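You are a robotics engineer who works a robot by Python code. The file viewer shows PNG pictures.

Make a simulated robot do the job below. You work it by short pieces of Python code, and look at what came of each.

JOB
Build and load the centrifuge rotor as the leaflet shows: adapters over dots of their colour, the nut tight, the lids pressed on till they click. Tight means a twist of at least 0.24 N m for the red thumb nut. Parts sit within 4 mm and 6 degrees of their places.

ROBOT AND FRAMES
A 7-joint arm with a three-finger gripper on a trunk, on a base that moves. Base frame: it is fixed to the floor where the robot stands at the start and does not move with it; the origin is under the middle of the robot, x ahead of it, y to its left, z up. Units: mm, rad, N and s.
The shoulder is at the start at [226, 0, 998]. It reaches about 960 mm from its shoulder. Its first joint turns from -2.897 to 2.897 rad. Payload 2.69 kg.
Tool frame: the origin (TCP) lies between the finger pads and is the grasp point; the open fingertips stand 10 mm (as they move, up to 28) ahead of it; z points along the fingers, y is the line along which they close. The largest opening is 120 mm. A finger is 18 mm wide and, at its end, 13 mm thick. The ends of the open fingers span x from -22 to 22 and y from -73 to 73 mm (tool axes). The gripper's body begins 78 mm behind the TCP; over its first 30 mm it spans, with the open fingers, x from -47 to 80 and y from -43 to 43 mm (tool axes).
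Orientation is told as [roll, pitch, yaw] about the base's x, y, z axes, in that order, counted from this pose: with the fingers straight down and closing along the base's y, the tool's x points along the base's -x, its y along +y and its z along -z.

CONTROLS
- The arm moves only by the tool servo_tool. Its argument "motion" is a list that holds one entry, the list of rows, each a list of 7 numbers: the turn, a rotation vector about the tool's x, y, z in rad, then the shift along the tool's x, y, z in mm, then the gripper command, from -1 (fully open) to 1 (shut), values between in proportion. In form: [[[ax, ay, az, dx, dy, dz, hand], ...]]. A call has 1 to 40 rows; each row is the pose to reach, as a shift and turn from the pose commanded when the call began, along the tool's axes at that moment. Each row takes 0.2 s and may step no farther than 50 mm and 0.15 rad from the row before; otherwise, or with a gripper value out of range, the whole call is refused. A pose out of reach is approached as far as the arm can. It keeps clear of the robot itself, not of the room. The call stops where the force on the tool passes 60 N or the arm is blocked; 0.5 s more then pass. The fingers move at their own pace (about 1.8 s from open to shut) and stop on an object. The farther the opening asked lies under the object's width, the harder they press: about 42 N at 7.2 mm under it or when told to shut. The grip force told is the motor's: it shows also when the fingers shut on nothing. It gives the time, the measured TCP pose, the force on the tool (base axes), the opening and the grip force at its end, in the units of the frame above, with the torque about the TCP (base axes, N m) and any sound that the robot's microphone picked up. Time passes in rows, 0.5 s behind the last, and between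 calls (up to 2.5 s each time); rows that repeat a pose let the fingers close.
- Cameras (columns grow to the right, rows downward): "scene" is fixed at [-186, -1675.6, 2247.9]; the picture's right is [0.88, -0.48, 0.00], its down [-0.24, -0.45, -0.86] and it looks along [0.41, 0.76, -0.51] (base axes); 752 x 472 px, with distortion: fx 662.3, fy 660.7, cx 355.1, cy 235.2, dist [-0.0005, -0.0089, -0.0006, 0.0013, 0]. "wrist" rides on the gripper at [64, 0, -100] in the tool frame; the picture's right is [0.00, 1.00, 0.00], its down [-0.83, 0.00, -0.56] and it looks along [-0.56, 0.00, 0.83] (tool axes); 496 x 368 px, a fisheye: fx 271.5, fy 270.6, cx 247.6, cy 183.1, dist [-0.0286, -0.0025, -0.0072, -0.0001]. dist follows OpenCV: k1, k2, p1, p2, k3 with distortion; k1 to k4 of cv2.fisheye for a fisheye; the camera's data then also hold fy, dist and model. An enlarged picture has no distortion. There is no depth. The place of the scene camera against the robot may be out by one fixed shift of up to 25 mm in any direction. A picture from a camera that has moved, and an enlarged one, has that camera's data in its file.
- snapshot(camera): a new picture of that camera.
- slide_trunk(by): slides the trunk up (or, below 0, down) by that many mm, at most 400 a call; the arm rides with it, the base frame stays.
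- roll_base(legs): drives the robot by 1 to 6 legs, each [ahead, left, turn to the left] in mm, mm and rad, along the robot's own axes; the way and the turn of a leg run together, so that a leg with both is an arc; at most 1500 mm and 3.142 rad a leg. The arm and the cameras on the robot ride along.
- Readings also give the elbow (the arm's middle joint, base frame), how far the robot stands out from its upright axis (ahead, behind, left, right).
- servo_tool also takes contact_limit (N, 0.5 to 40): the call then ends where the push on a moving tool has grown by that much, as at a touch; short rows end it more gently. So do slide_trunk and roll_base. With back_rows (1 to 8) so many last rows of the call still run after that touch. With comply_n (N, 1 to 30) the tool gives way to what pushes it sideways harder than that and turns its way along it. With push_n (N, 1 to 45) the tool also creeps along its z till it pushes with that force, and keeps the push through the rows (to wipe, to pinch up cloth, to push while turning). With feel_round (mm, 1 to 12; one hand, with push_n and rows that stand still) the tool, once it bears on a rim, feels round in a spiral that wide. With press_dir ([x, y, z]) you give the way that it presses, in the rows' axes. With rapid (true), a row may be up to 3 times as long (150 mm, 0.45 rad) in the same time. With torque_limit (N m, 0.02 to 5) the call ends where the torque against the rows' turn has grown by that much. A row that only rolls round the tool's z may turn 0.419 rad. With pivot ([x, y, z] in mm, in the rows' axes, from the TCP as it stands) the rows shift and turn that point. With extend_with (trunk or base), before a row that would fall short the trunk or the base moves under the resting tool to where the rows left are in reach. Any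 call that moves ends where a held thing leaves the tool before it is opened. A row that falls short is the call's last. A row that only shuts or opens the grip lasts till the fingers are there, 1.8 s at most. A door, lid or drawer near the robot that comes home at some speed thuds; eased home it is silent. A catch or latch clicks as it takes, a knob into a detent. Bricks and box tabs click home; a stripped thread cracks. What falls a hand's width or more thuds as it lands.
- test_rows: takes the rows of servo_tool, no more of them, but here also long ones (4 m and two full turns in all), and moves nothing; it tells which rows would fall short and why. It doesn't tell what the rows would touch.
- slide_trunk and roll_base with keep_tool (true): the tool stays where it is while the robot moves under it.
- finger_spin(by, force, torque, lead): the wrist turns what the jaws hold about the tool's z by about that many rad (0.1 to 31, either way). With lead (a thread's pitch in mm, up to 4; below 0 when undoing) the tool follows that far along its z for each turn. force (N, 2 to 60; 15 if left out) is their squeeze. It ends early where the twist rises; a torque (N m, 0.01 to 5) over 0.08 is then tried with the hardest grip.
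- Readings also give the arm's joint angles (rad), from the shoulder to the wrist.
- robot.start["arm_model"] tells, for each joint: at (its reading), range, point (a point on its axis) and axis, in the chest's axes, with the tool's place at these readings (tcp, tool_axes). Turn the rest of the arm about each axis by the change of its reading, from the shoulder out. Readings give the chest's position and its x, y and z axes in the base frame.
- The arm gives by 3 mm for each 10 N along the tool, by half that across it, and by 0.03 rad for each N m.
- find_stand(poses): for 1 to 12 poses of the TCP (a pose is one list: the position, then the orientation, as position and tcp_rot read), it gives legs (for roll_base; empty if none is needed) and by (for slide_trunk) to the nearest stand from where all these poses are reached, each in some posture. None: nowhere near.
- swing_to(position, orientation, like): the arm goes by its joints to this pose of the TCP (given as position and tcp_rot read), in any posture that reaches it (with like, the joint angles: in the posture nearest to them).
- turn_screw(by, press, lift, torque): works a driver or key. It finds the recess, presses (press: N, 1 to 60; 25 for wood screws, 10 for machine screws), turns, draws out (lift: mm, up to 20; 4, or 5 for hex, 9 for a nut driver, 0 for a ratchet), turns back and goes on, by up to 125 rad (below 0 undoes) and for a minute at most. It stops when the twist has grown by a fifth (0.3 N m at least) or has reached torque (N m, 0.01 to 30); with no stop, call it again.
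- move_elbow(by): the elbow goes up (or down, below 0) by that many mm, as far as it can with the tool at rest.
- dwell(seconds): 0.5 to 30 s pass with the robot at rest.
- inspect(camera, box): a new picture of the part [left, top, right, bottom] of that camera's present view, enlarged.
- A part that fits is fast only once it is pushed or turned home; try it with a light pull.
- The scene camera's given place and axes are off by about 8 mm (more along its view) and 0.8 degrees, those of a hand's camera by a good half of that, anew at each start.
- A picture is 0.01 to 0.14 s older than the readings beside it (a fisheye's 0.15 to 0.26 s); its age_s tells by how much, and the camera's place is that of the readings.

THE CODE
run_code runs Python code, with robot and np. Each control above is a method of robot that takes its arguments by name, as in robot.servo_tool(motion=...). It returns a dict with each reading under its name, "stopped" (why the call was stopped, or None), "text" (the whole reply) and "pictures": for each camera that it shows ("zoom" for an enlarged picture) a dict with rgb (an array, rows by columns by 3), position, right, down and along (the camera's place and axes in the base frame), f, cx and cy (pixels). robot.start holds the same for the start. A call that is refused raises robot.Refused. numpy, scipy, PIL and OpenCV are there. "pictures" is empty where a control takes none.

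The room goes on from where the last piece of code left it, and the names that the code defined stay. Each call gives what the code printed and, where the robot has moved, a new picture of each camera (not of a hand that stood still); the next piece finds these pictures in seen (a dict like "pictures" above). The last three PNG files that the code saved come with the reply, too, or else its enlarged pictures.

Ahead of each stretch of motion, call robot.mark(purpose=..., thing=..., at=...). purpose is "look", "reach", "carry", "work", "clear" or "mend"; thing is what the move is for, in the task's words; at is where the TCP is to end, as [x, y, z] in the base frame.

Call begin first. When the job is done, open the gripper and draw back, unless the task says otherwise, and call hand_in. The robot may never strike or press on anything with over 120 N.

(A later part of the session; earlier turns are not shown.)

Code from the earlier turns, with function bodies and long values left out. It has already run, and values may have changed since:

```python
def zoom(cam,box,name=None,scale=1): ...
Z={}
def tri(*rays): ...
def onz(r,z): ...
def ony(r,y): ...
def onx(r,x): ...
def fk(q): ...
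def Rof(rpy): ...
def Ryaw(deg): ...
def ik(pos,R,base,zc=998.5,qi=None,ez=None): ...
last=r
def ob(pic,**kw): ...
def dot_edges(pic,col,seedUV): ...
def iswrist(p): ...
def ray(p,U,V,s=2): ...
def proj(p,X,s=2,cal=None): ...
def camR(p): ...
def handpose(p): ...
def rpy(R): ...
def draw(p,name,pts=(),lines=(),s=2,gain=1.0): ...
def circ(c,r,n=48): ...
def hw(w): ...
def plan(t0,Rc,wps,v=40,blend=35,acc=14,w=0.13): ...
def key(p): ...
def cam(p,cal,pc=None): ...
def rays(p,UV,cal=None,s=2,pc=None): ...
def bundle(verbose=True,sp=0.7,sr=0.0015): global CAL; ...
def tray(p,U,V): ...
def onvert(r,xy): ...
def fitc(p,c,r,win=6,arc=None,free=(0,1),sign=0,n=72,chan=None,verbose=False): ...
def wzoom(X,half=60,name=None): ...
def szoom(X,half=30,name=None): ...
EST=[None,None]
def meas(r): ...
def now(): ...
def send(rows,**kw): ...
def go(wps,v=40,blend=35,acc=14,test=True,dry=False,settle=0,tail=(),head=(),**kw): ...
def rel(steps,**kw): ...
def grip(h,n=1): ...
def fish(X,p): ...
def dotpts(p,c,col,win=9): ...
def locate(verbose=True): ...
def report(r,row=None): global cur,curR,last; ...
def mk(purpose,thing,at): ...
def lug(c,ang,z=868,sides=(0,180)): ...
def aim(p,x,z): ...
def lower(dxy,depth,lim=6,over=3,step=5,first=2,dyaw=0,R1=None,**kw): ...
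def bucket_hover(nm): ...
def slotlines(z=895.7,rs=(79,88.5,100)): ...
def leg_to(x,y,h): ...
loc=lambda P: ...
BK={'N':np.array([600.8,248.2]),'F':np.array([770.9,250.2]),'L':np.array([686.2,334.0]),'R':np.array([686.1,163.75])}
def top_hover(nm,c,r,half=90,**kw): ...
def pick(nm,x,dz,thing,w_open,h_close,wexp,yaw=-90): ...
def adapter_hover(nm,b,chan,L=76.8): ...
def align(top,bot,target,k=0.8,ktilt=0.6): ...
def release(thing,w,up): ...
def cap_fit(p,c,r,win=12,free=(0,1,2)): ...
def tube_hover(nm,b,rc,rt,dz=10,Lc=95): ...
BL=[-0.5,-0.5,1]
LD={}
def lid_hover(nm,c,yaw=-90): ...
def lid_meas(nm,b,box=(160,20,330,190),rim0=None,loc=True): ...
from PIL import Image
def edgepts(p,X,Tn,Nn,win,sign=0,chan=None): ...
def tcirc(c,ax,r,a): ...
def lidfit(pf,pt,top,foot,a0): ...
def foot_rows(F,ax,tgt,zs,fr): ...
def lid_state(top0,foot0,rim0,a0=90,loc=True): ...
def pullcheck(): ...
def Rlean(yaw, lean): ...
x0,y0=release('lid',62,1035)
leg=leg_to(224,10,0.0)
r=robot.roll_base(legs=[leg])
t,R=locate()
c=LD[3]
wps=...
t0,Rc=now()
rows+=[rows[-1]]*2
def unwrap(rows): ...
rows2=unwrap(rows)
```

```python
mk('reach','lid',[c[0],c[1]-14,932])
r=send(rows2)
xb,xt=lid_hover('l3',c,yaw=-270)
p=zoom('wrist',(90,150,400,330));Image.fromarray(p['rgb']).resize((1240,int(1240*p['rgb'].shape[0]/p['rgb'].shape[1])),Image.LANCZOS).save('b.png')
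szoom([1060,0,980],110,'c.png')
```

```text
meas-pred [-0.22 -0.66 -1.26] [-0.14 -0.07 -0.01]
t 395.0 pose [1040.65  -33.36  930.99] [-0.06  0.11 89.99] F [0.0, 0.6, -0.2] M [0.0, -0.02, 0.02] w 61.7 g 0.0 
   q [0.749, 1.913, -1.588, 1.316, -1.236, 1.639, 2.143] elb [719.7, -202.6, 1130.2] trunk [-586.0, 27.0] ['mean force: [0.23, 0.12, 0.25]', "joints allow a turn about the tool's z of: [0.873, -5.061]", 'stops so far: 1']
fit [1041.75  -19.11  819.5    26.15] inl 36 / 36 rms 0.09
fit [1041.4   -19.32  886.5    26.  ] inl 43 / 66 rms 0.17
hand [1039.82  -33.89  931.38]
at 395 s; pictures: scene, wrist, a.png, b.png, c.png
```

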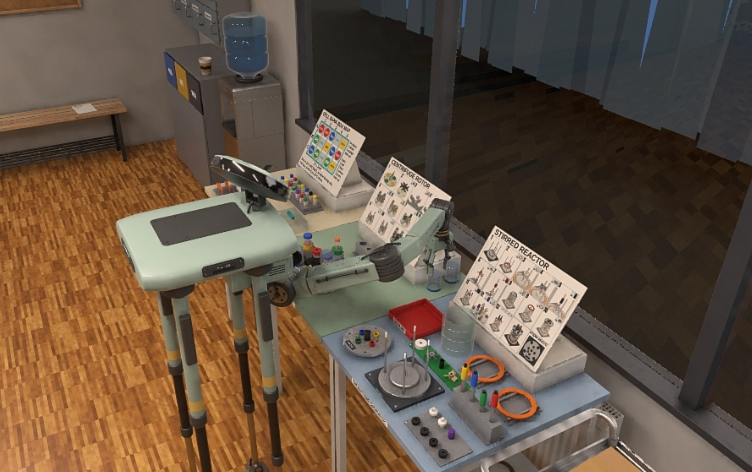

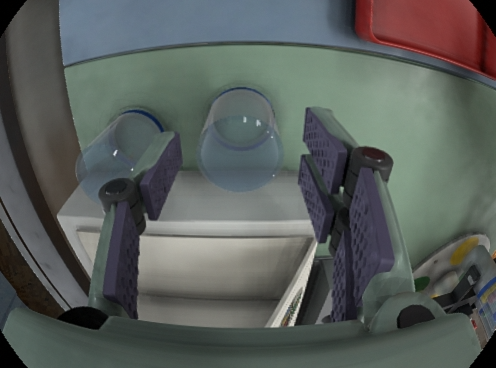

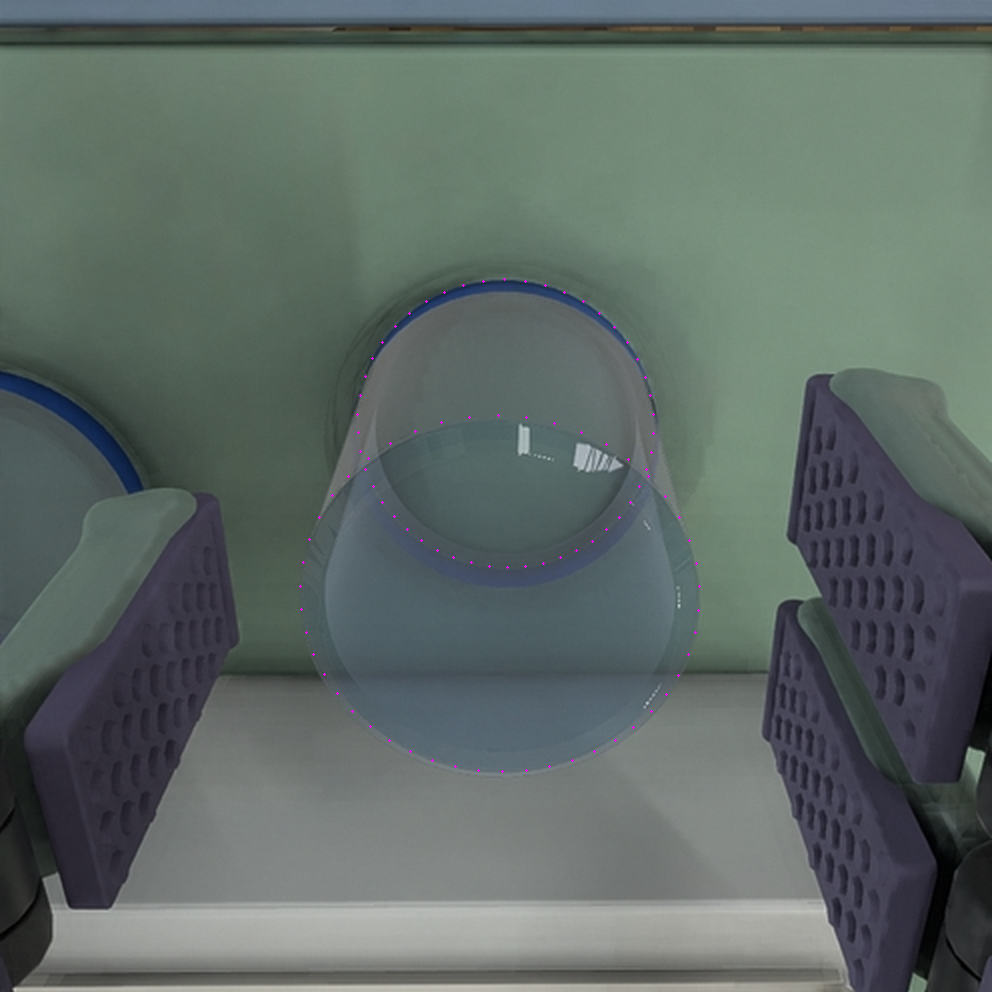

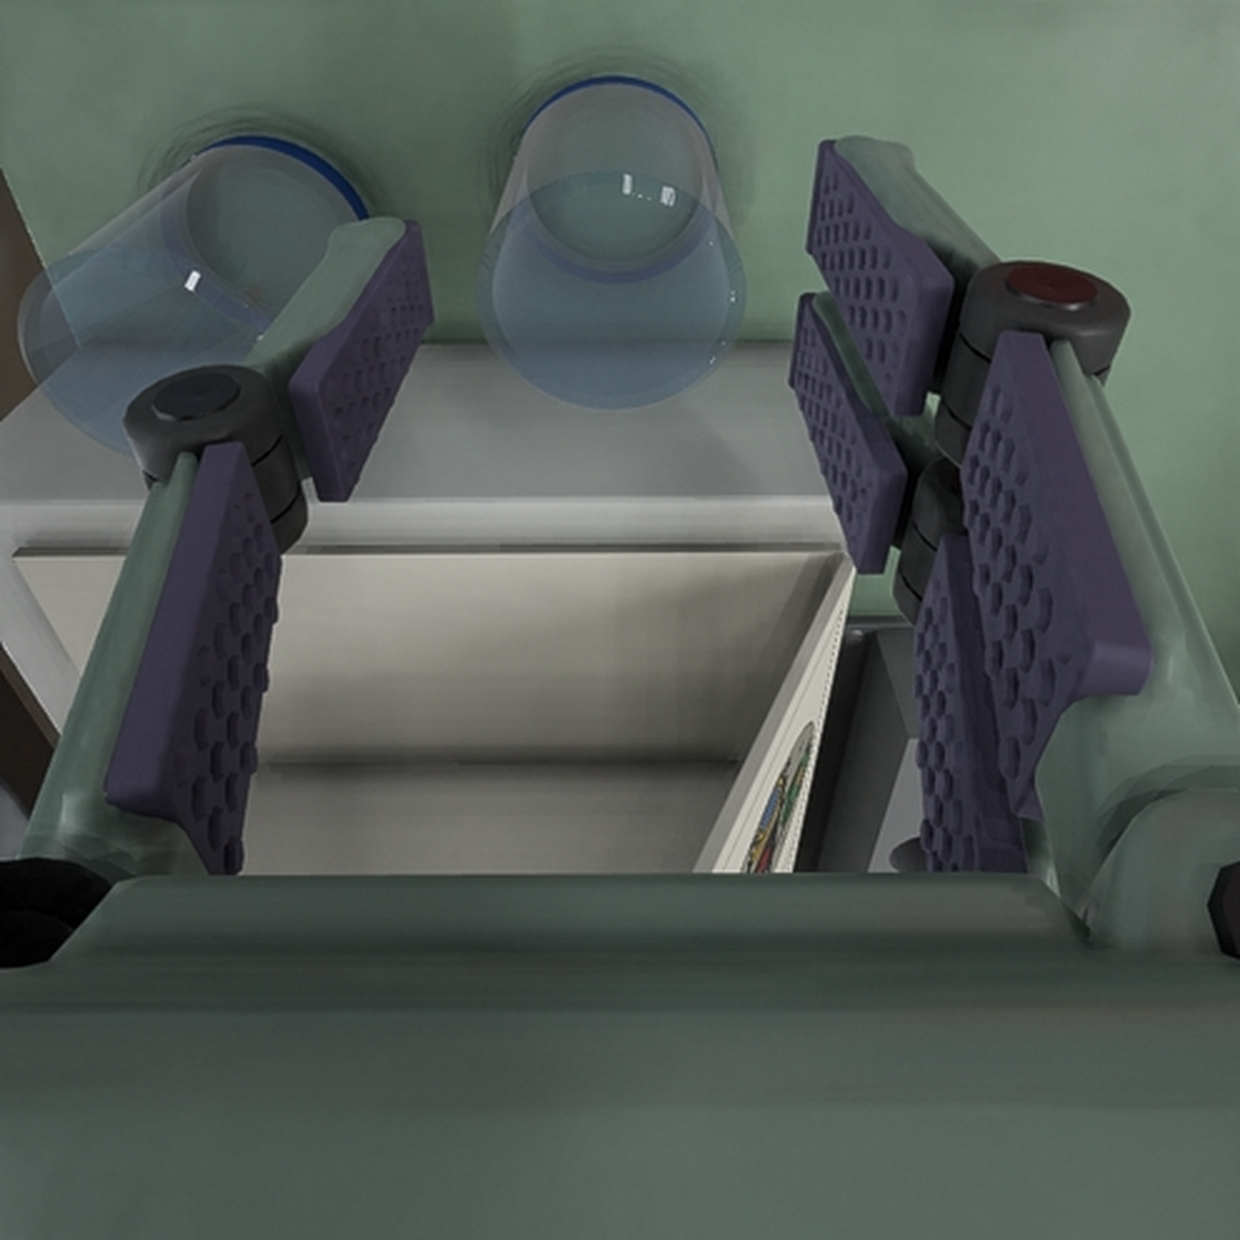

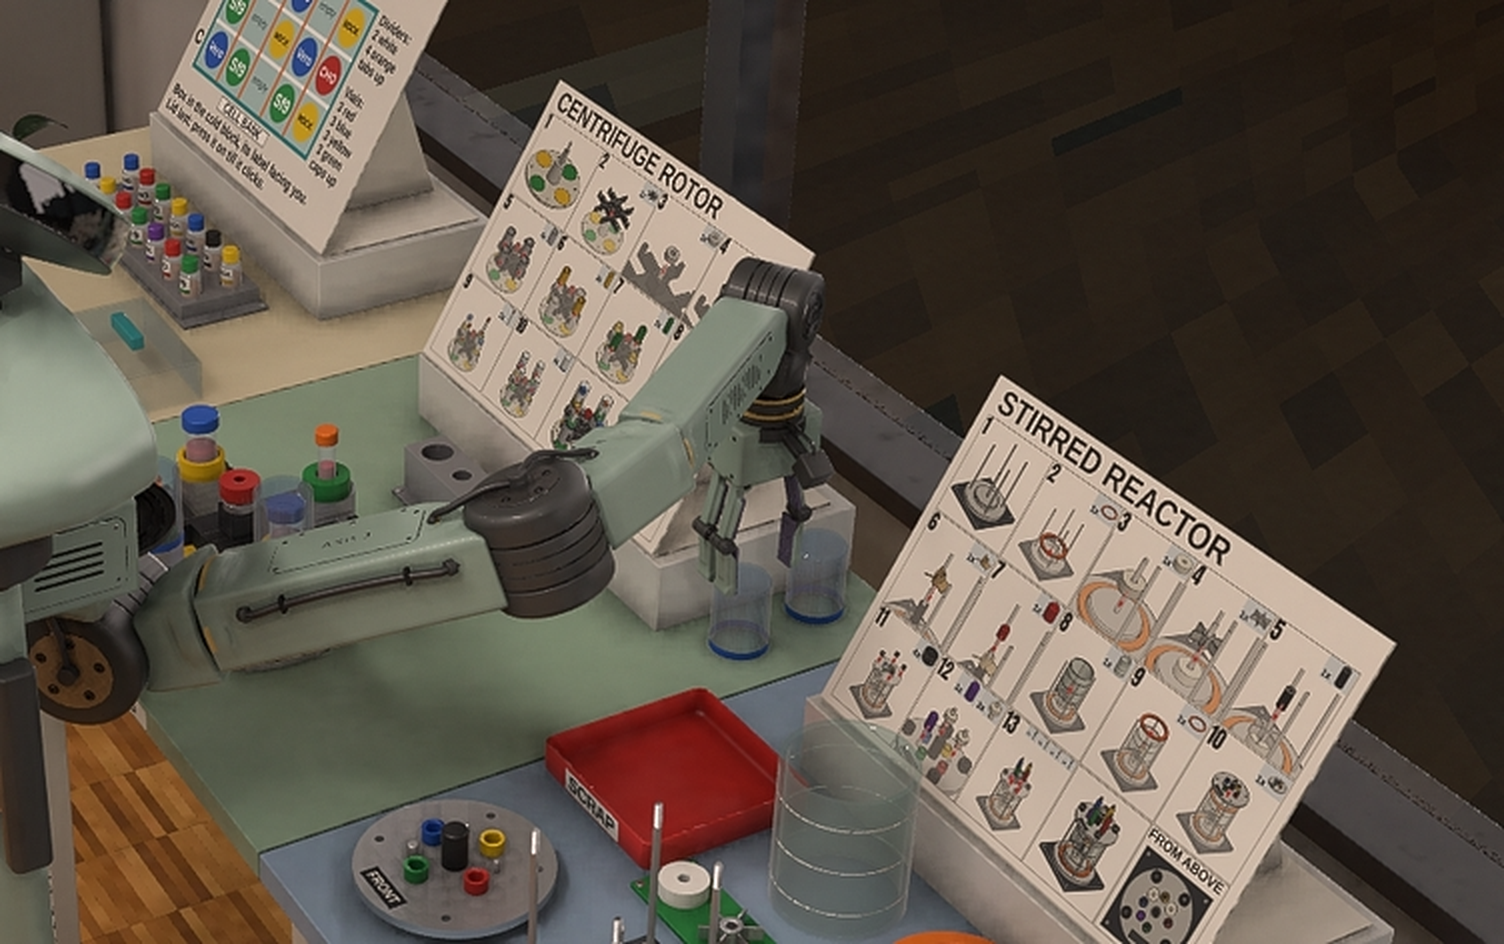

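```python
print(p['rgb'].shape)
s_=1240/p['rgb'].shape[1]
def R_(U,V): o,d=rays(p,[U,V],None,s_);return o,d[0]
def ony(r,y): o,d=r;return o+d*(y-o[1])/d[1]
B=onz(R_(620,343),819.5);print('box foot',B)
Tp=ony(R_(620,498),B[1]);print('box top',Tp)
print('plate edge',onz(R_(620,545),Tp[2]))
S0=onz(R_(848,553),Tp[2]+3);print('sheet foot',S0)
print('sheet edge',ony(R_(705,872),S0[1]))
p4=Z['l4a']=wzoom([1132,-4,850],70)
x4,_=fitc(p4,[1132.5,-4.8,819.5],26.15,free=(0,1),win=8,verbose=True,arc=[(-190,-80)],chan=BL,sign=-1,n=120)
x4t,_=fitc(p4,[x4[0],x4[1],886.5],26,free=(0,1),win=8,verbose=True,arc=[(-120,60)],n=120)
draw(p4,'a.png',lines=[circ(x4[:3],26.15),circ(x4t[:3],26)])
p3=Z['l3'];T3,F3,ax3=lidfit(p3,p3,xt,xb,-90)
```

```text
(496, 496, 3)
box foot [1040.81   30.45  819.5 ]
box top [1040.08   30.45  887.61]
plate edge [1040.17   45.11  887.61]
sheet foot [987.13  44.71 890.61]
sheet edge [1025.72   44.71  961.19]
fit [1133.54   -4.22  819.5    26.15] inl 30 / 36 rms 0.04
fit [1134.43   -3.35  886.5    26.  ] inl 47 / 60 rms 0.18
lid top [1041.44  -18.73  885.88] foot [1041.8   -18.99  818.88] lean deg [-0.3   0.23] inl 129 139 rms 0.11
at 395 s; pictures: a.png
```

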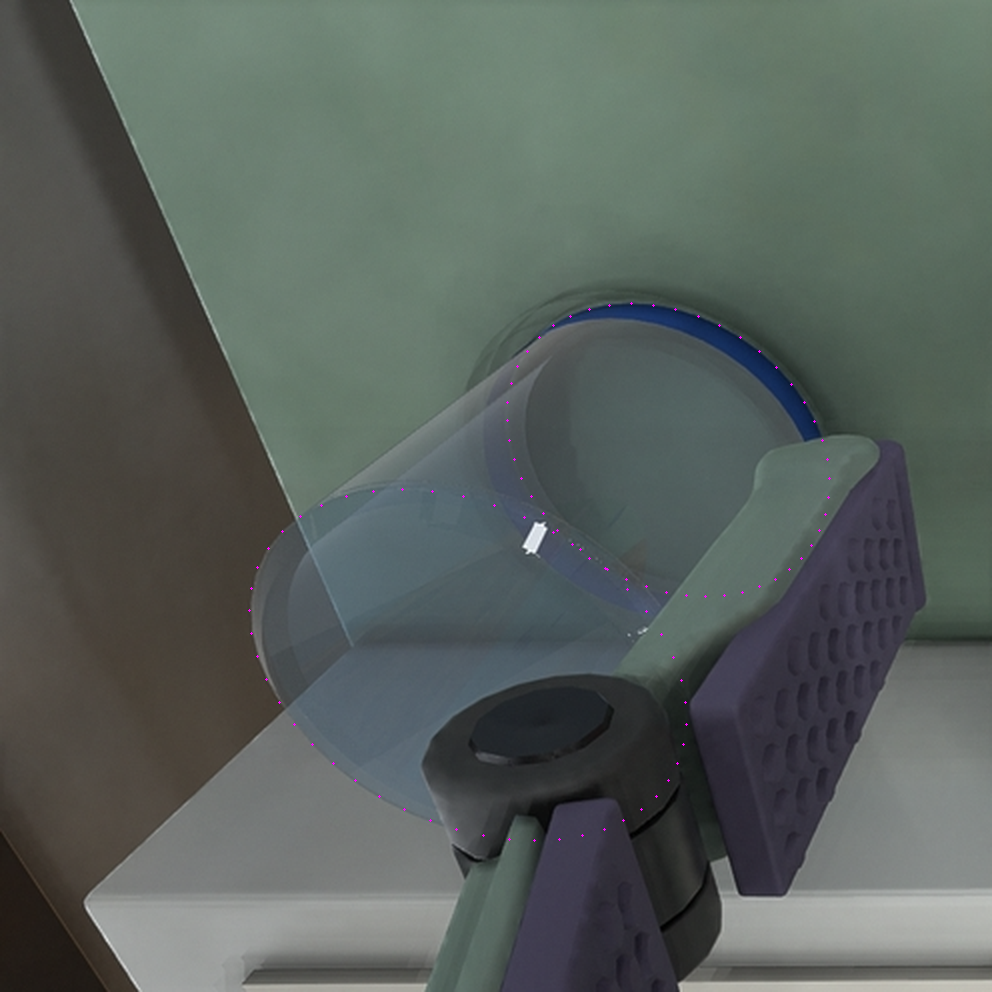

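```python
pick('l3',[1041.55,-18.9,886.2],4.5,'lid',61,1,51,yaw=-270)
ZL=EST[0][2]-819.5;print('ZL',ZL)
x0,y0=EST[0][:2];b=BK['L']
zh=975+ZL
mk('carry','lid',[b[0],b[1],zh])
go([((x0-2,y0-8,940),Ryaw(-270),None),((900,25,1040),Ryaw(-245),None),((765,225,zh+14),Ryaw(-200),None),((b[0],b[1],zh+1),Ryaw(-180),None)],v=42,blend=35,settle=2)
xt,xb,xr=lid_meas('l3h','L')
T,F,ax=lidfit(Z['l3h'],Z['l3ht'],xt,xb,0)
xa,_=fitc(Z['l3h'],[xr[0],xr[1],927.6],21.5,free=(0,1),verbose=True,win=5,arc=[(60,130),(-130,-60)],n=160)
```

```text
grip at [1042.38  -18.37  890.31]
   meas-pred [-0.32 -0.93  1.25] [0.14 0.29 0.03]
t 397.4 pose [1042.13  -19.12  891.31] [ 0.23 -0.11 90.02] F [0.8, 0.0, 1.5] M [0.04, -0.05, -0.03] w 50.7 g 39.1 
   q [0.731, 1.866, -1.628, 1.351, -1.265, 1.583, 2.182] elb [730.4, -196.3, 1110.5] trunk [-586.0, 27.0] ['mean force: [0.25, 0.2, 0.14]', "joints allow a turn about the tool's z of: [0.873, -5.061]", 'stops so far: 1']
ZL 71.81235562608435
   meas-pred [ 1.25 -0.49 -2.96] [ 0.08 -0.35 -0.06]
t 401.5 pose [ 687.45  333.51 1044.86] [ -0.08   0.35 179.94] F [0.7, 0.2, -0.1] M [-0.02, 0.0, 0.0] w 50.7 g 40.4 
   q [0.148, 2.063, -1.169, 1.864, -0.979, 1.766, 1.873] elb [761.9, -5.2, 1187.8] trunk [-586.0, 27.0] ['mean force: [0.14, 0.52, -0.26]', "joints allow a turn about the tool's z of: [1.047, -4.887]", 'stops so far: 1']
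locate [('dF', 21), ('dL', 16)] [-0.67  0.8   3.42] [ 0.6   0.56 -2.34] rms 0.42
fit [ 687.64  333.42 1043.63   26.  ] inl 105 / 120 rms 0.08
fit [688.41 333.97 976.63  26.15] inl 36 / 36 rms 0.07
fit [686.12 334.1  911.2   26.  ] inl 37 / 46 rms 0.14
hand [ 687.78  333.04 1048.17] [ -0.15   0.32 179.84]
lid top [ 687.77  333.34 1043.91] foot [688.49 334.   976.92] lean deg [-0.62 -0.56] inl 158 158 rms 0.077
fit [686.84 333.79 927.6   21.5 ] inl 30 / 62 rms 0.18
at 402 s; pictures: scene, wrist, a.png
```

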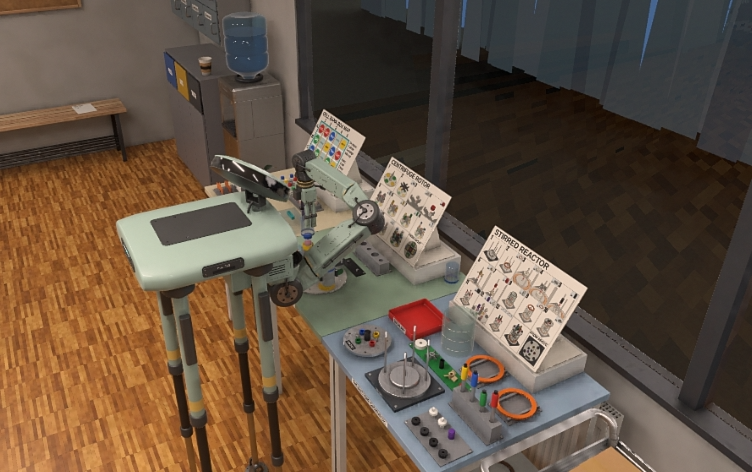

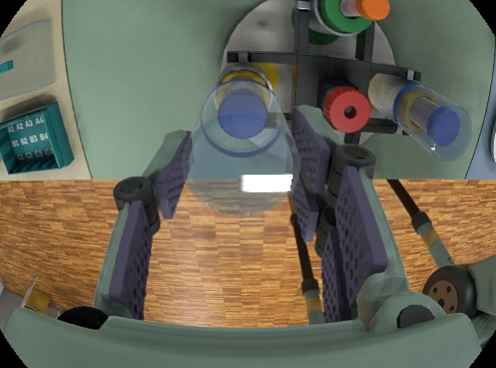

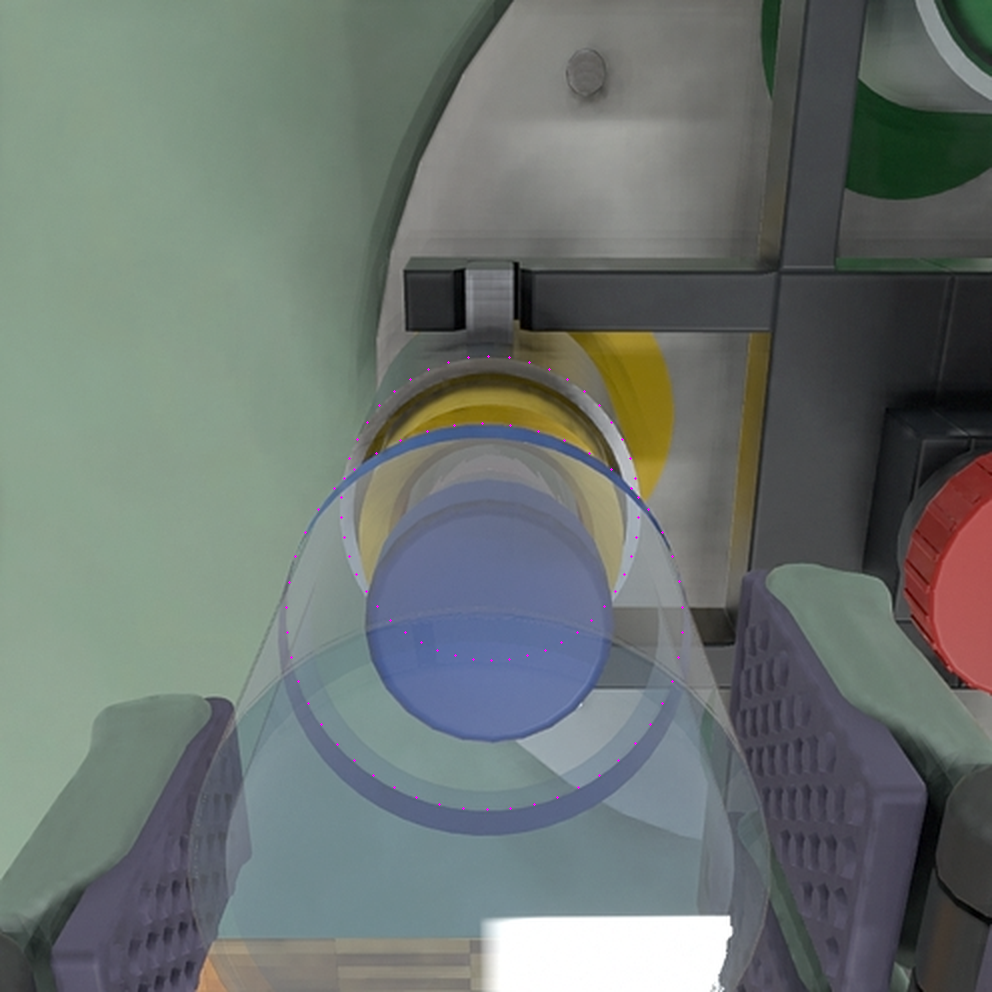

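```python
t,R=now();Tt=R.T@(T-t);Ft=R.T@(F-t)
tg=F[:2]+0.8*(np.array([686.5,334.0])-F[:2])
dz=F[2]-933.5
mk('carry','lid',[686.5,333.6,t[2]-dz])
zs=list(np.array([0.1,0.3,0.55,0.78,0.93,1,1,1])*dz)
r=send(foot_rows(F,ax,tg,zs,[0.3,0.7,.9,.9,.9,.9,.9,.9]))
t,R=locate();EST[:]=t,R;print(t,rpy(R))
T,F,ax,pf=lid_state(t+R@Tt,t+R@Ft,None,a0=0,loc=False)
pz=zoom('wrist',(185,50,295,160))
xa,_=fitc(pz,[686.5,334,927.6],21.5,free=(0,1),verbose=True,win=6,arc=[(50,125),(-125,-50)],n=160)
xr,_=fitc(pz,[686.2,334,911.2],26,free=(0,1),verbose=True,win=5,arc=[(-50,50)],n=160,sign=-1)
draw(pz,'a.png',lines=[circ(xa[:3],21.5),circ(xr[:3],26)],gain=1.3)
```

```text
meas-pred [-0.58  0.55 -2.65] [-0.01  0.32  0.03]
t 403.2 pose [ 686.58  334.1  1002.65] [  0.37  -0.5  179.87] F [-0.6, 0.6, 0.0] M [0.01, -0.03, -0.01] w 50.7 g 40.2 
   q [0.15, 2.002, -1.227, 1.939, -1.031, 1.709, 1.901] elb [771.5, -6.6, 1170.8] trunk [-586.0, 27.0] ['mean force: [0.08, 0.2, -0.31]', "joints allow a turn about the tool's z of: [1.047, -5.061]", 'stops so far: 1']
locate [('dF', 10), ('dL', 15)] [-1.24  0.41  0.26] [ 0.49  1.13 -3.13] rms 0.06
[ 686.47  333.89 1002.57] [  0.37  -0.62 179.71]
lid top [686.34 334.16 998.27] foot [686.01 334.21 931.27] lean deg [ 0.28 -0.04] inl 161 161 rms 0.076
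fit [686.48 333.62 927.6   21.5 ] inl 51 / 66 rms 0.09
fit [685.96 333.91 911.2   26.  ] inl 32 / 44 rms 0.06
at 403 s; pictures: scene, wrist, a.png
```

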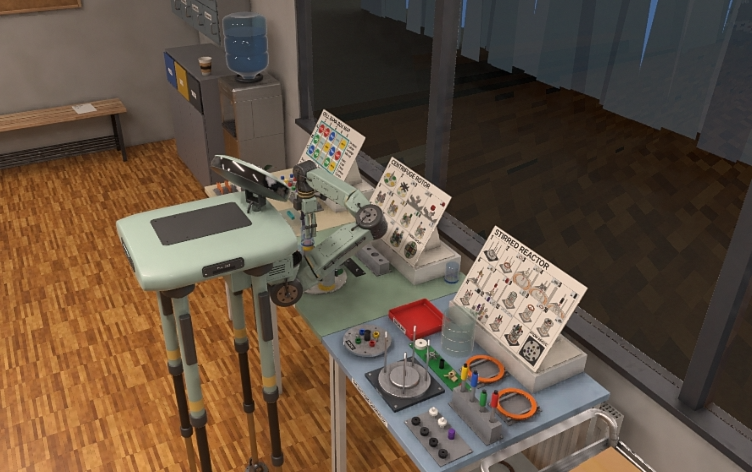

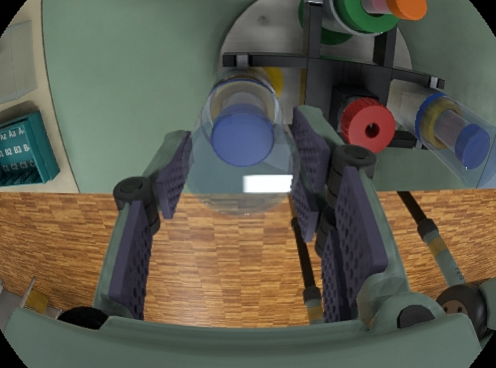

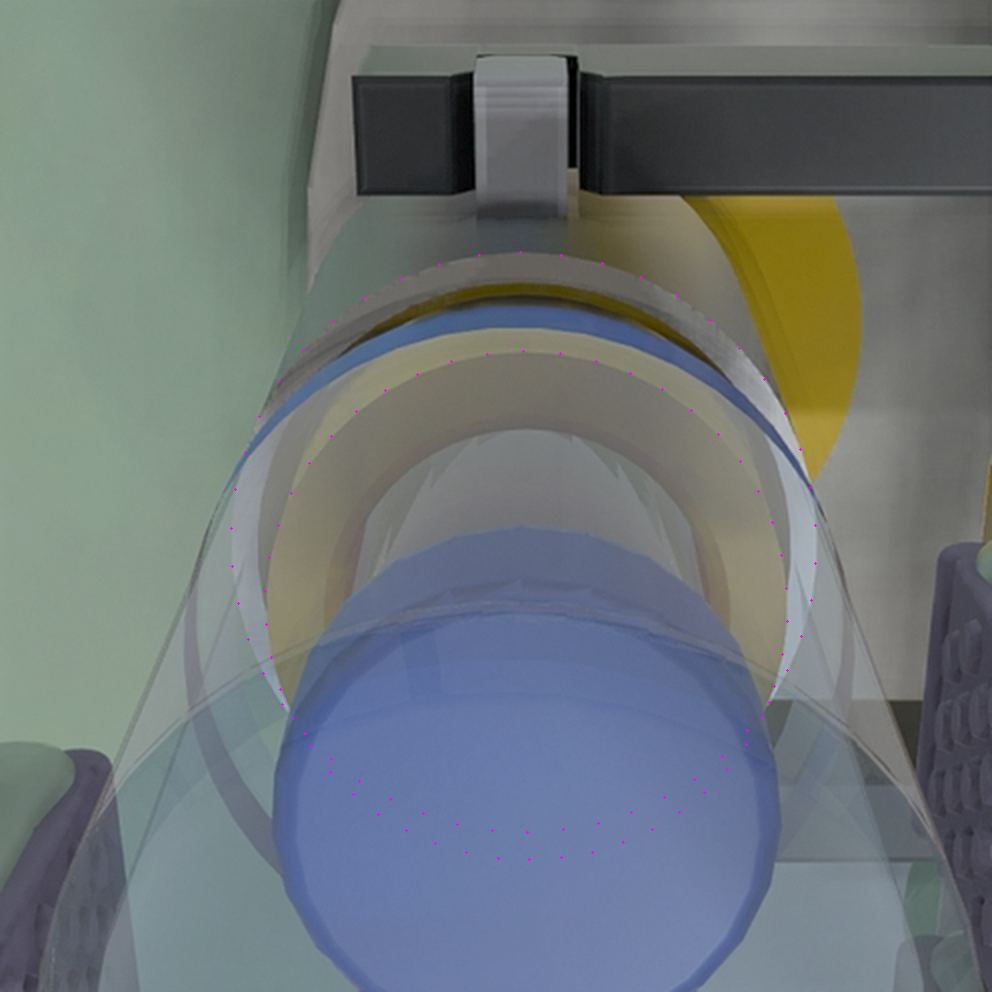

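```python
dz=F[2]-911.2
mk('work','lid',[686.6,333.6,t[2]-dz])
zs=[2,5,8.5,12,15]+list(np.arange(17,dz+8,1.5))
r=send(foot_rows(F,ax,[686.2,333.85],zs,[0.7]*len(zs)),contact_limit=12)
t,R=locate();print(t,rpy(R))
T,F,ax,pf=lid_state(t+R@Tt,t+R@Ft,None,a0=0,loc=False)
```

```text
t 406.2 pose [686.27 333.45 984.21] [  0.22  -0.1  179.82] F [0.2, 0.4, 0.3] M [0.01, -0.01, 0.01] w 50.7 g 39.9 
   q [0.157, 1.988, -1.255, 1.974, -1.059, 1.676, 1.911] elb [775.7, -11.9, 1166.3] trunk [-587.0, 26.0] ["joints allow a turn about the tool's z of: [1.047, -5.061]", 'heard: snap', 'stops so far: 1', "stopped in row 12: the force on the tool changed by as much as was asked; the commanded pose now lies on the row's line, as far along as the tool got"]
locate [('dF', 21), ('dL', 15)] [-0.36  0.46 -0.07] [ 1.    0.3  -2.16] rms 0.06
[686.04 333.3  984.15] [  0.22  -0.11 179.71]
lid top [686.02 333.59 979.94] foot [686.23 333.83 912.94] lean deg [-0.18 -0.21] inl 162 162 rms 0.073
at 406 s; pictures: scene, wrist, a.png
```

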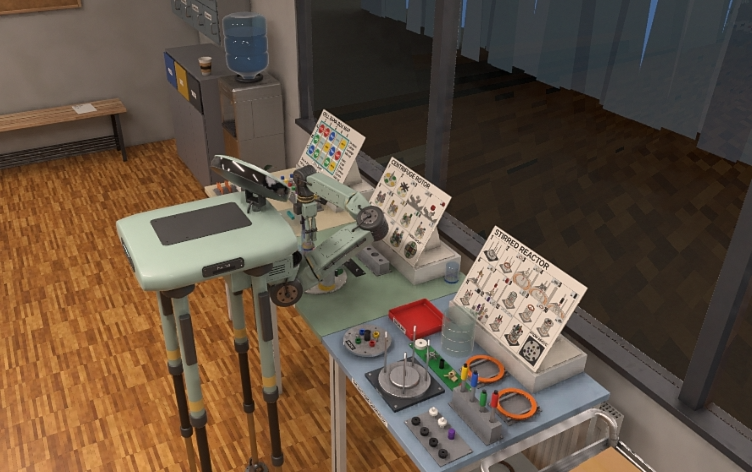

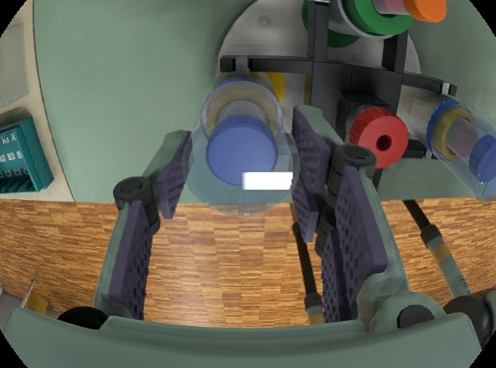

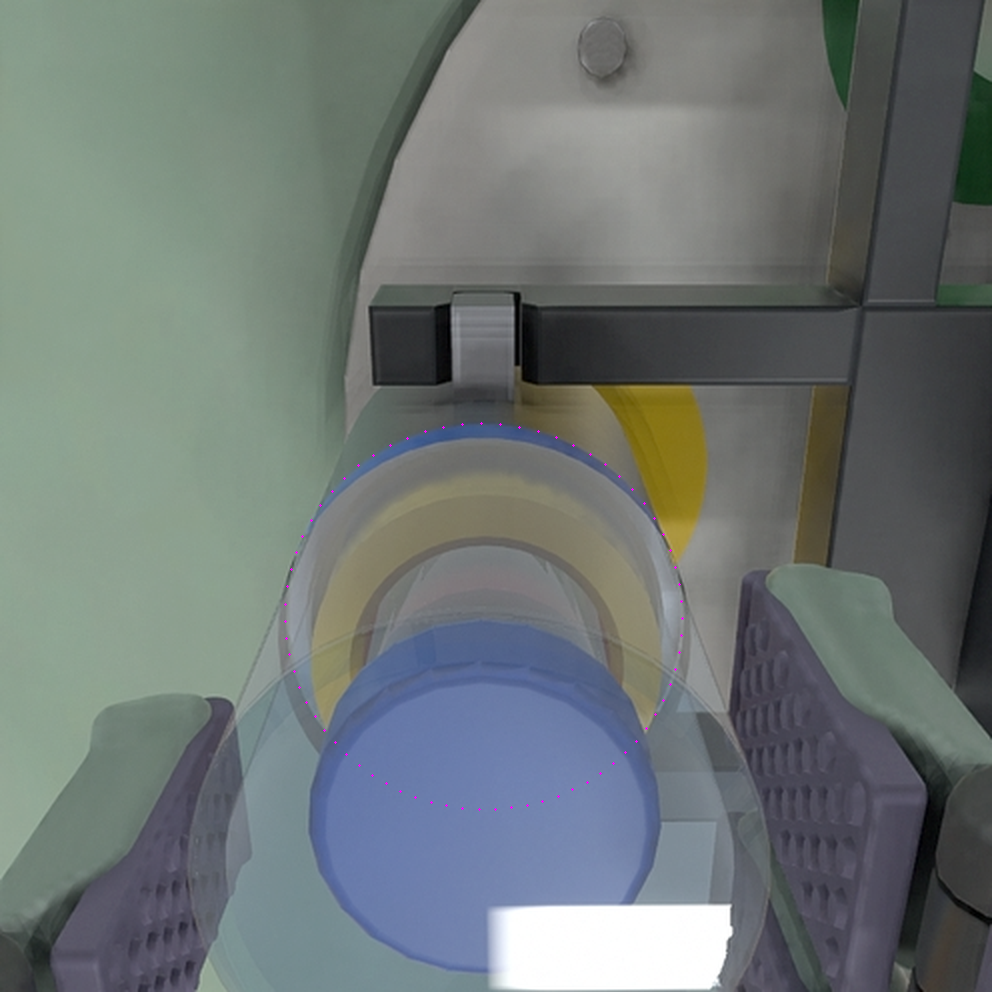

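```python
pullcheck()
```

```text
meas-pred [-1.45  0.71 -0.43] [-0.11 -0.03 -0.  ]
t 407.1 pose [685.54 333.81 987.99] [  0.28  -0.09 179.81] F [-0.4, 0.6, -3.8] M [-0.02, -0.03, 0.01] w 50.7 g 40.6 
   q [0.154, 1.995, -1.251, 1.97, -1.052, 1.679, 1.913] elb [774.1, -9.1, 1166.8] trunk [-587.0, 26.0] ['mean force: [-0.25, -0.06, -2.51]', "joints allow a turn about the tool's z of: [1.047, -5.061]", 'stops so far: 1']
rose [-1.17  0.23  2.71]
at 407 s; pictures: scene, wrist, a.png
```

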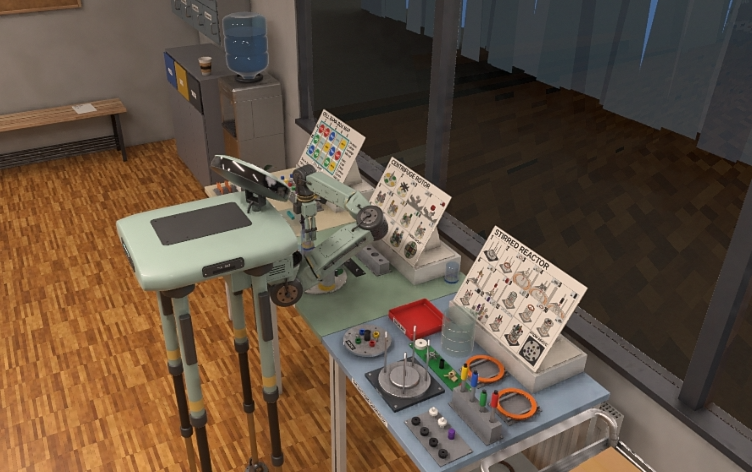

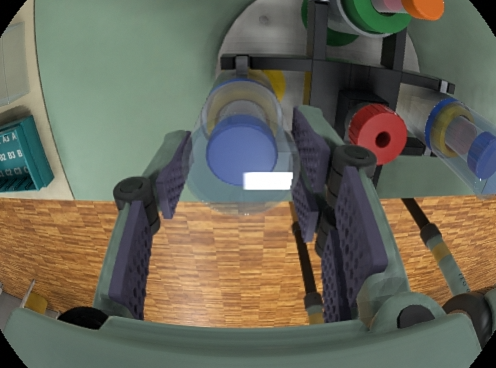

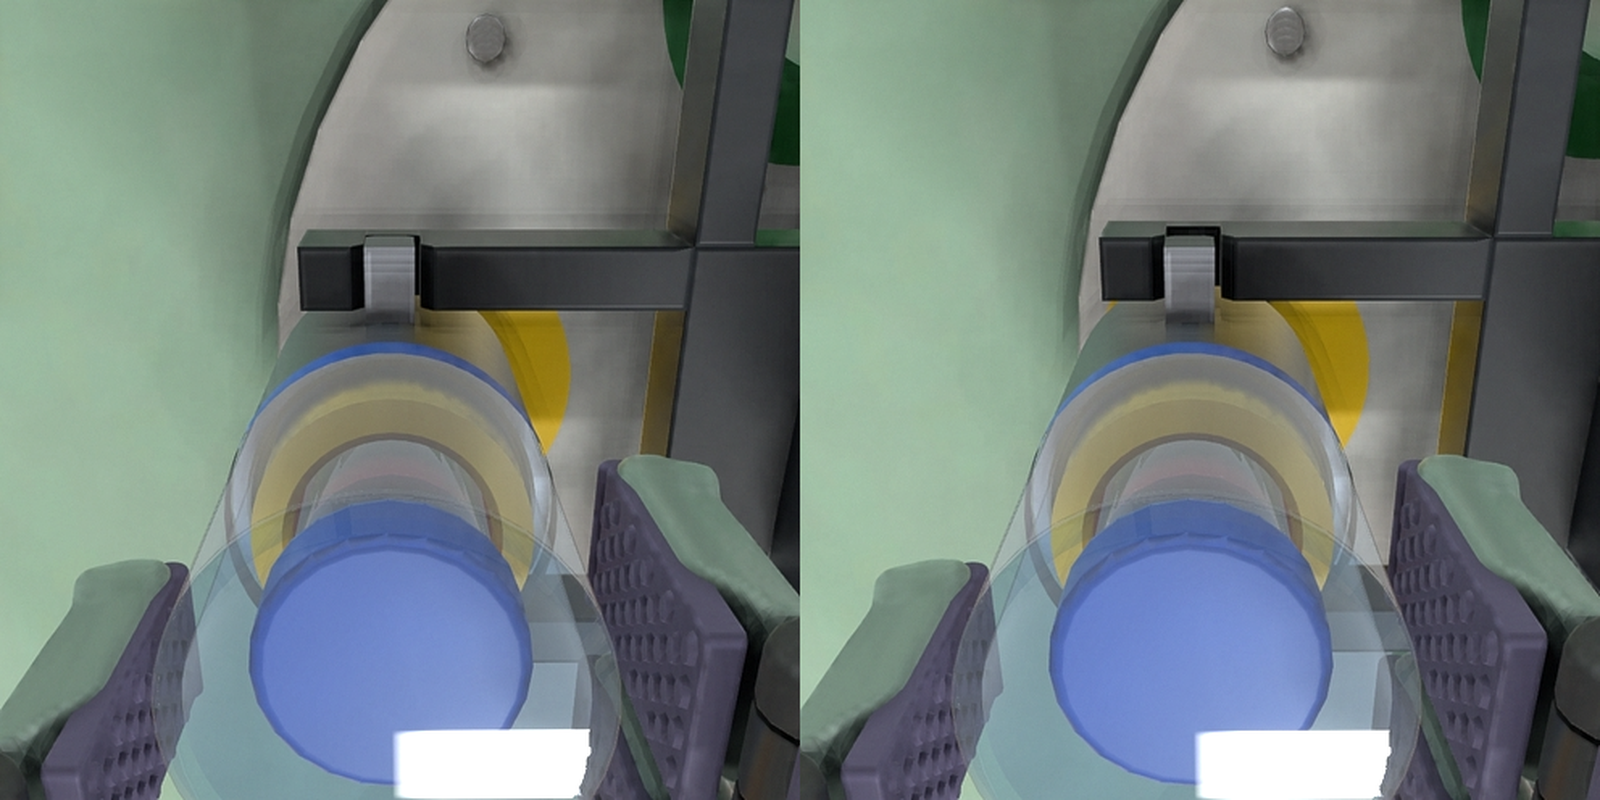

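```python
mk('work','lid',EST[0]+[0.8,0,-4.4])
r=rel([((0.8,-0.1,-z),None) for z in (2.5,4.4,4.4)])
x0,y0=release('lid',61,1030)
c=np.array([1133.5,-4.2]);RL=Rlean(-270,6)
mk('reach','lid',[c[0],c[1]-16,933])
wps=[((x0,y0,1035),Ryaw(-180),None),((900,25,1025),Ryaw(-240),None),((1040,-60,985),Rlean(-268,4),None),((1120,-42,955),RL,None),((c[0],c[1]-16,933),RL,None)]
go(wps,v=42,blend=25,settle=2)
p4=Z['l4']=wzoom([c[0],c[1],865],95)
T4,F4,ax4=lidfit(p4,p4,np.r_[c,886.5],np.r_[c,819.5],-90)
a=np.linspace(0,2*np.pi,72)
draw(p4,'a.png',lines=[tcirc(T4,ax4,26,a)[0],tcirc(F4,ax4,26.15,a)[0]]);print(handpose(p4)[0])
szoom([1110,0,1030],110,'c.png')
```

```text
meas-pred [ 0.8   0.34 -0.17] [ 0.08  0.03 -0.  ]
t 407.8 pose [686.74 333.88 983.51] [  0.24  -0.1  179.81] F [0.4, 0.6, 2.9] M [-0.05, 0.01, 0.02] w 50.7 g 40.6 
   q [0.155, 1.99, -1.258, 1.974, -1.059, 1.674, 1.909] elb [775.1, -11.8, 1166.4] trunk [-587.0, 26.0] ["joints allow a turn about the tool's z of: [1.047, -5.061]", 'stops so far: 1']
   meas-pred [ 0.56 -0.2  -0.69] [-0.38  0.21 -0.04]
t 408.4 pose [687.02 333.78 983.16] [  0.43  -0.21 179.79] F [0.2, 0.0, 0.2] M [0.03, 0.01, -0.04] w 60.8 g 0.1 
   q [0.154, 1.99, -1.262, 1.97, -1.058, 1.676, 1.909] elb [775.4, -10.3, 1166.9] trunk [-587.0, 26.0] ['mean force: [0.12, -0.15, 0.91]', "joints allow a turn about the tool's z of: [1.047, -5.061]", 'stops so far: 1']
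   meas-pred [-1.27  0.91 -0.07] [0.02 0.14 0.14]
t 413.0 pose [1132.49  -19.47  932.95] [ 0.11 -6.02 90.1 ] F [-0.9, -0.5, -0.2] M [0.01, 0.01, -0.02] w 60.8 g 0.1 
   q [0.414, 1.789, -1.518, 0.668, -1.37, 1.747, 1.854] elb [785.0, -102.6, 1092.2] trunk [-587.0, 26.0] ['mean force: [0.07, 0.09, -0.03]', "joints allow a turn about the tool's z of: [1.047, -4.712]", 'stops so far: 1']
code103:20: RuntimeWarning: invalid value encountered in sqrt
  ax=np.r_[y[3:5],np.sqrt(1-y[3]**2-y[4]**2)];return y[:3],y[:3]-67*ax,ax
lid top [1133.91   -5.04  886.29] foot [1134.07   -5.28  819.3 ] lean deg [-0.14  0.2 ] inl 135 149 rms 0.113
[1132.17  -19.88  933.27]
at 413 s; pictures: scene, wrist, a.png, c.png
```

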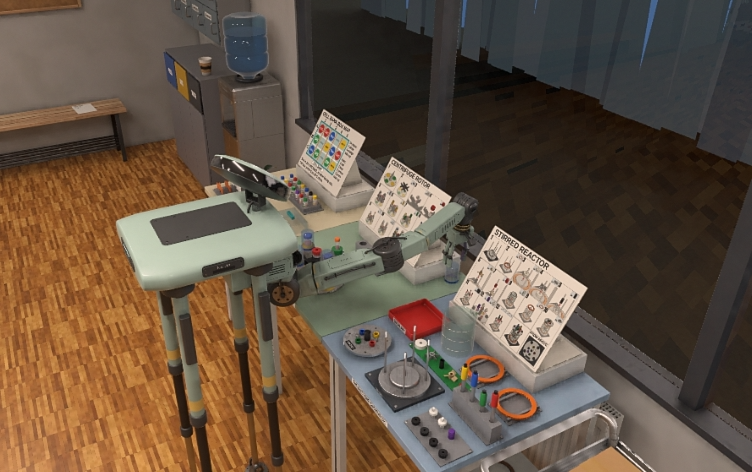

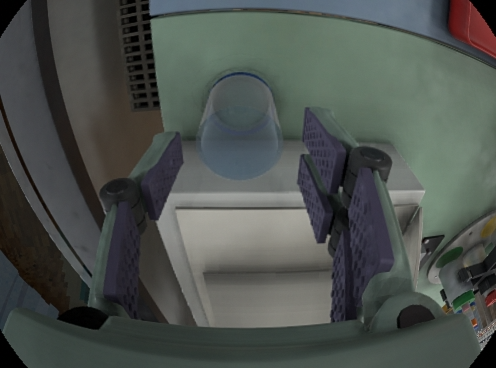

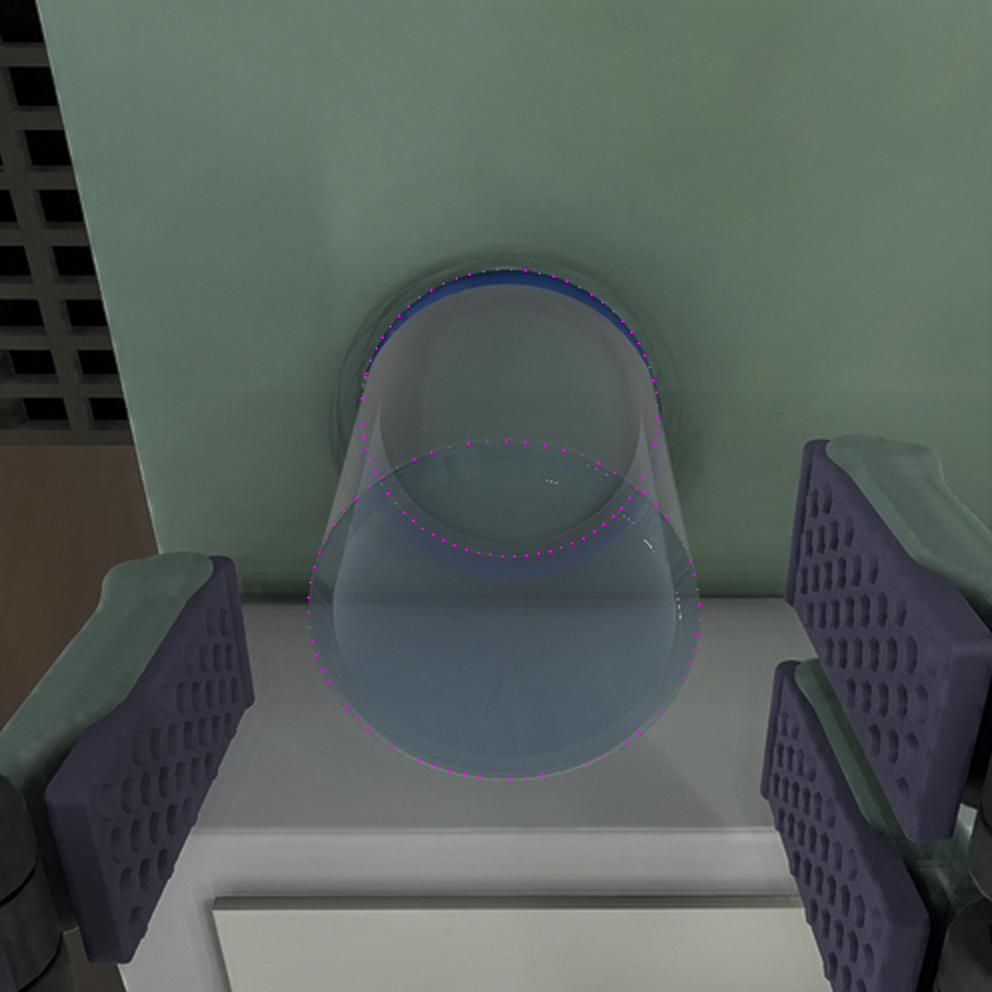

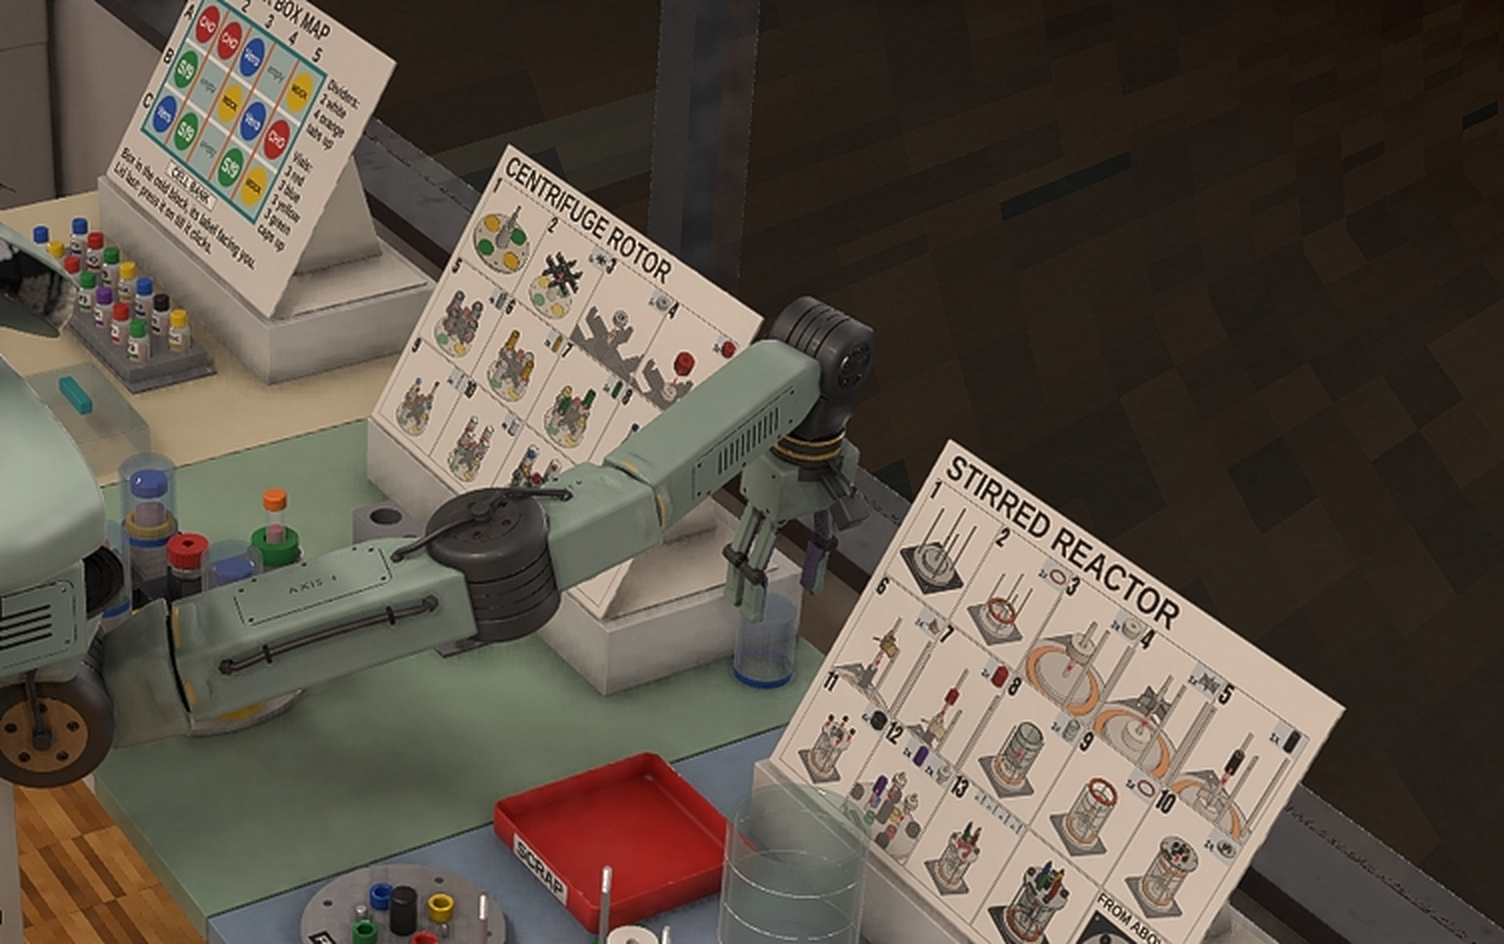

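```python
th,_=handpose(p4);tgt=EST[0]+(np.array([1134.0,-5.15-1.8,886.3+4.5])-th);print(tgt)
mk('reach','lid',tgt)
go([(tgt,RL,hw(61))],v=15,acc=6,settle=1,tail=[1])
assert abs(last['width']-51)<3
pf=zoom('wrist',(160,20,330,190));pt=zoom('wrist',[170,100,320,250]);t,R=handpose(pf)
T,F,ax=lidfit(pf,pt,t+[0,1.8,-4.5],t+[0,1.8,-71.5],-90)
Tt=R.T@(T-t);Ft=R.T@(F-t);print(Tt,Ft)
draw(pf,'a.png',lines=[tcirc(F,ax,26.15,a)[0],tcirc(T,ax,26,a)[0]],gain=1.5)
```

```text
[1134.32   -6.54  890.48]
   meas-pred [1.25 2.28 0.82] [0.07 0.1  0.25]
t 415.4 pose [1135.32   -4.71  891.14] [ 0.08 -6.06 90.19] F [-0.3, -0.4, 0.1] M [0.03, -0.02, -0.04] w 50.8 g 40.5 
   q [0.422, 1.733, -1.536, 0.735, -1.386, 1.682, 1.899] elb [785.5, -107.6, 1069.9] trunk [-587.0, 26.0] ['mean force: [0.01, 0.26, -0.01]', "joints allow a turn about the tool's z of: [1.047, -4.887]", 'stops so far: 1']
lid top [1135.58   -4.07  886.78] foot [1135.61   -4.25  819.78] lean deg [-0.03  0.16] inl 150 152 rms 0.073
[ 0.03 -0.03  4.55] [ 7.31 -0.17 71.15]
at 415 s; pictures: scene, wrist, a.png
```

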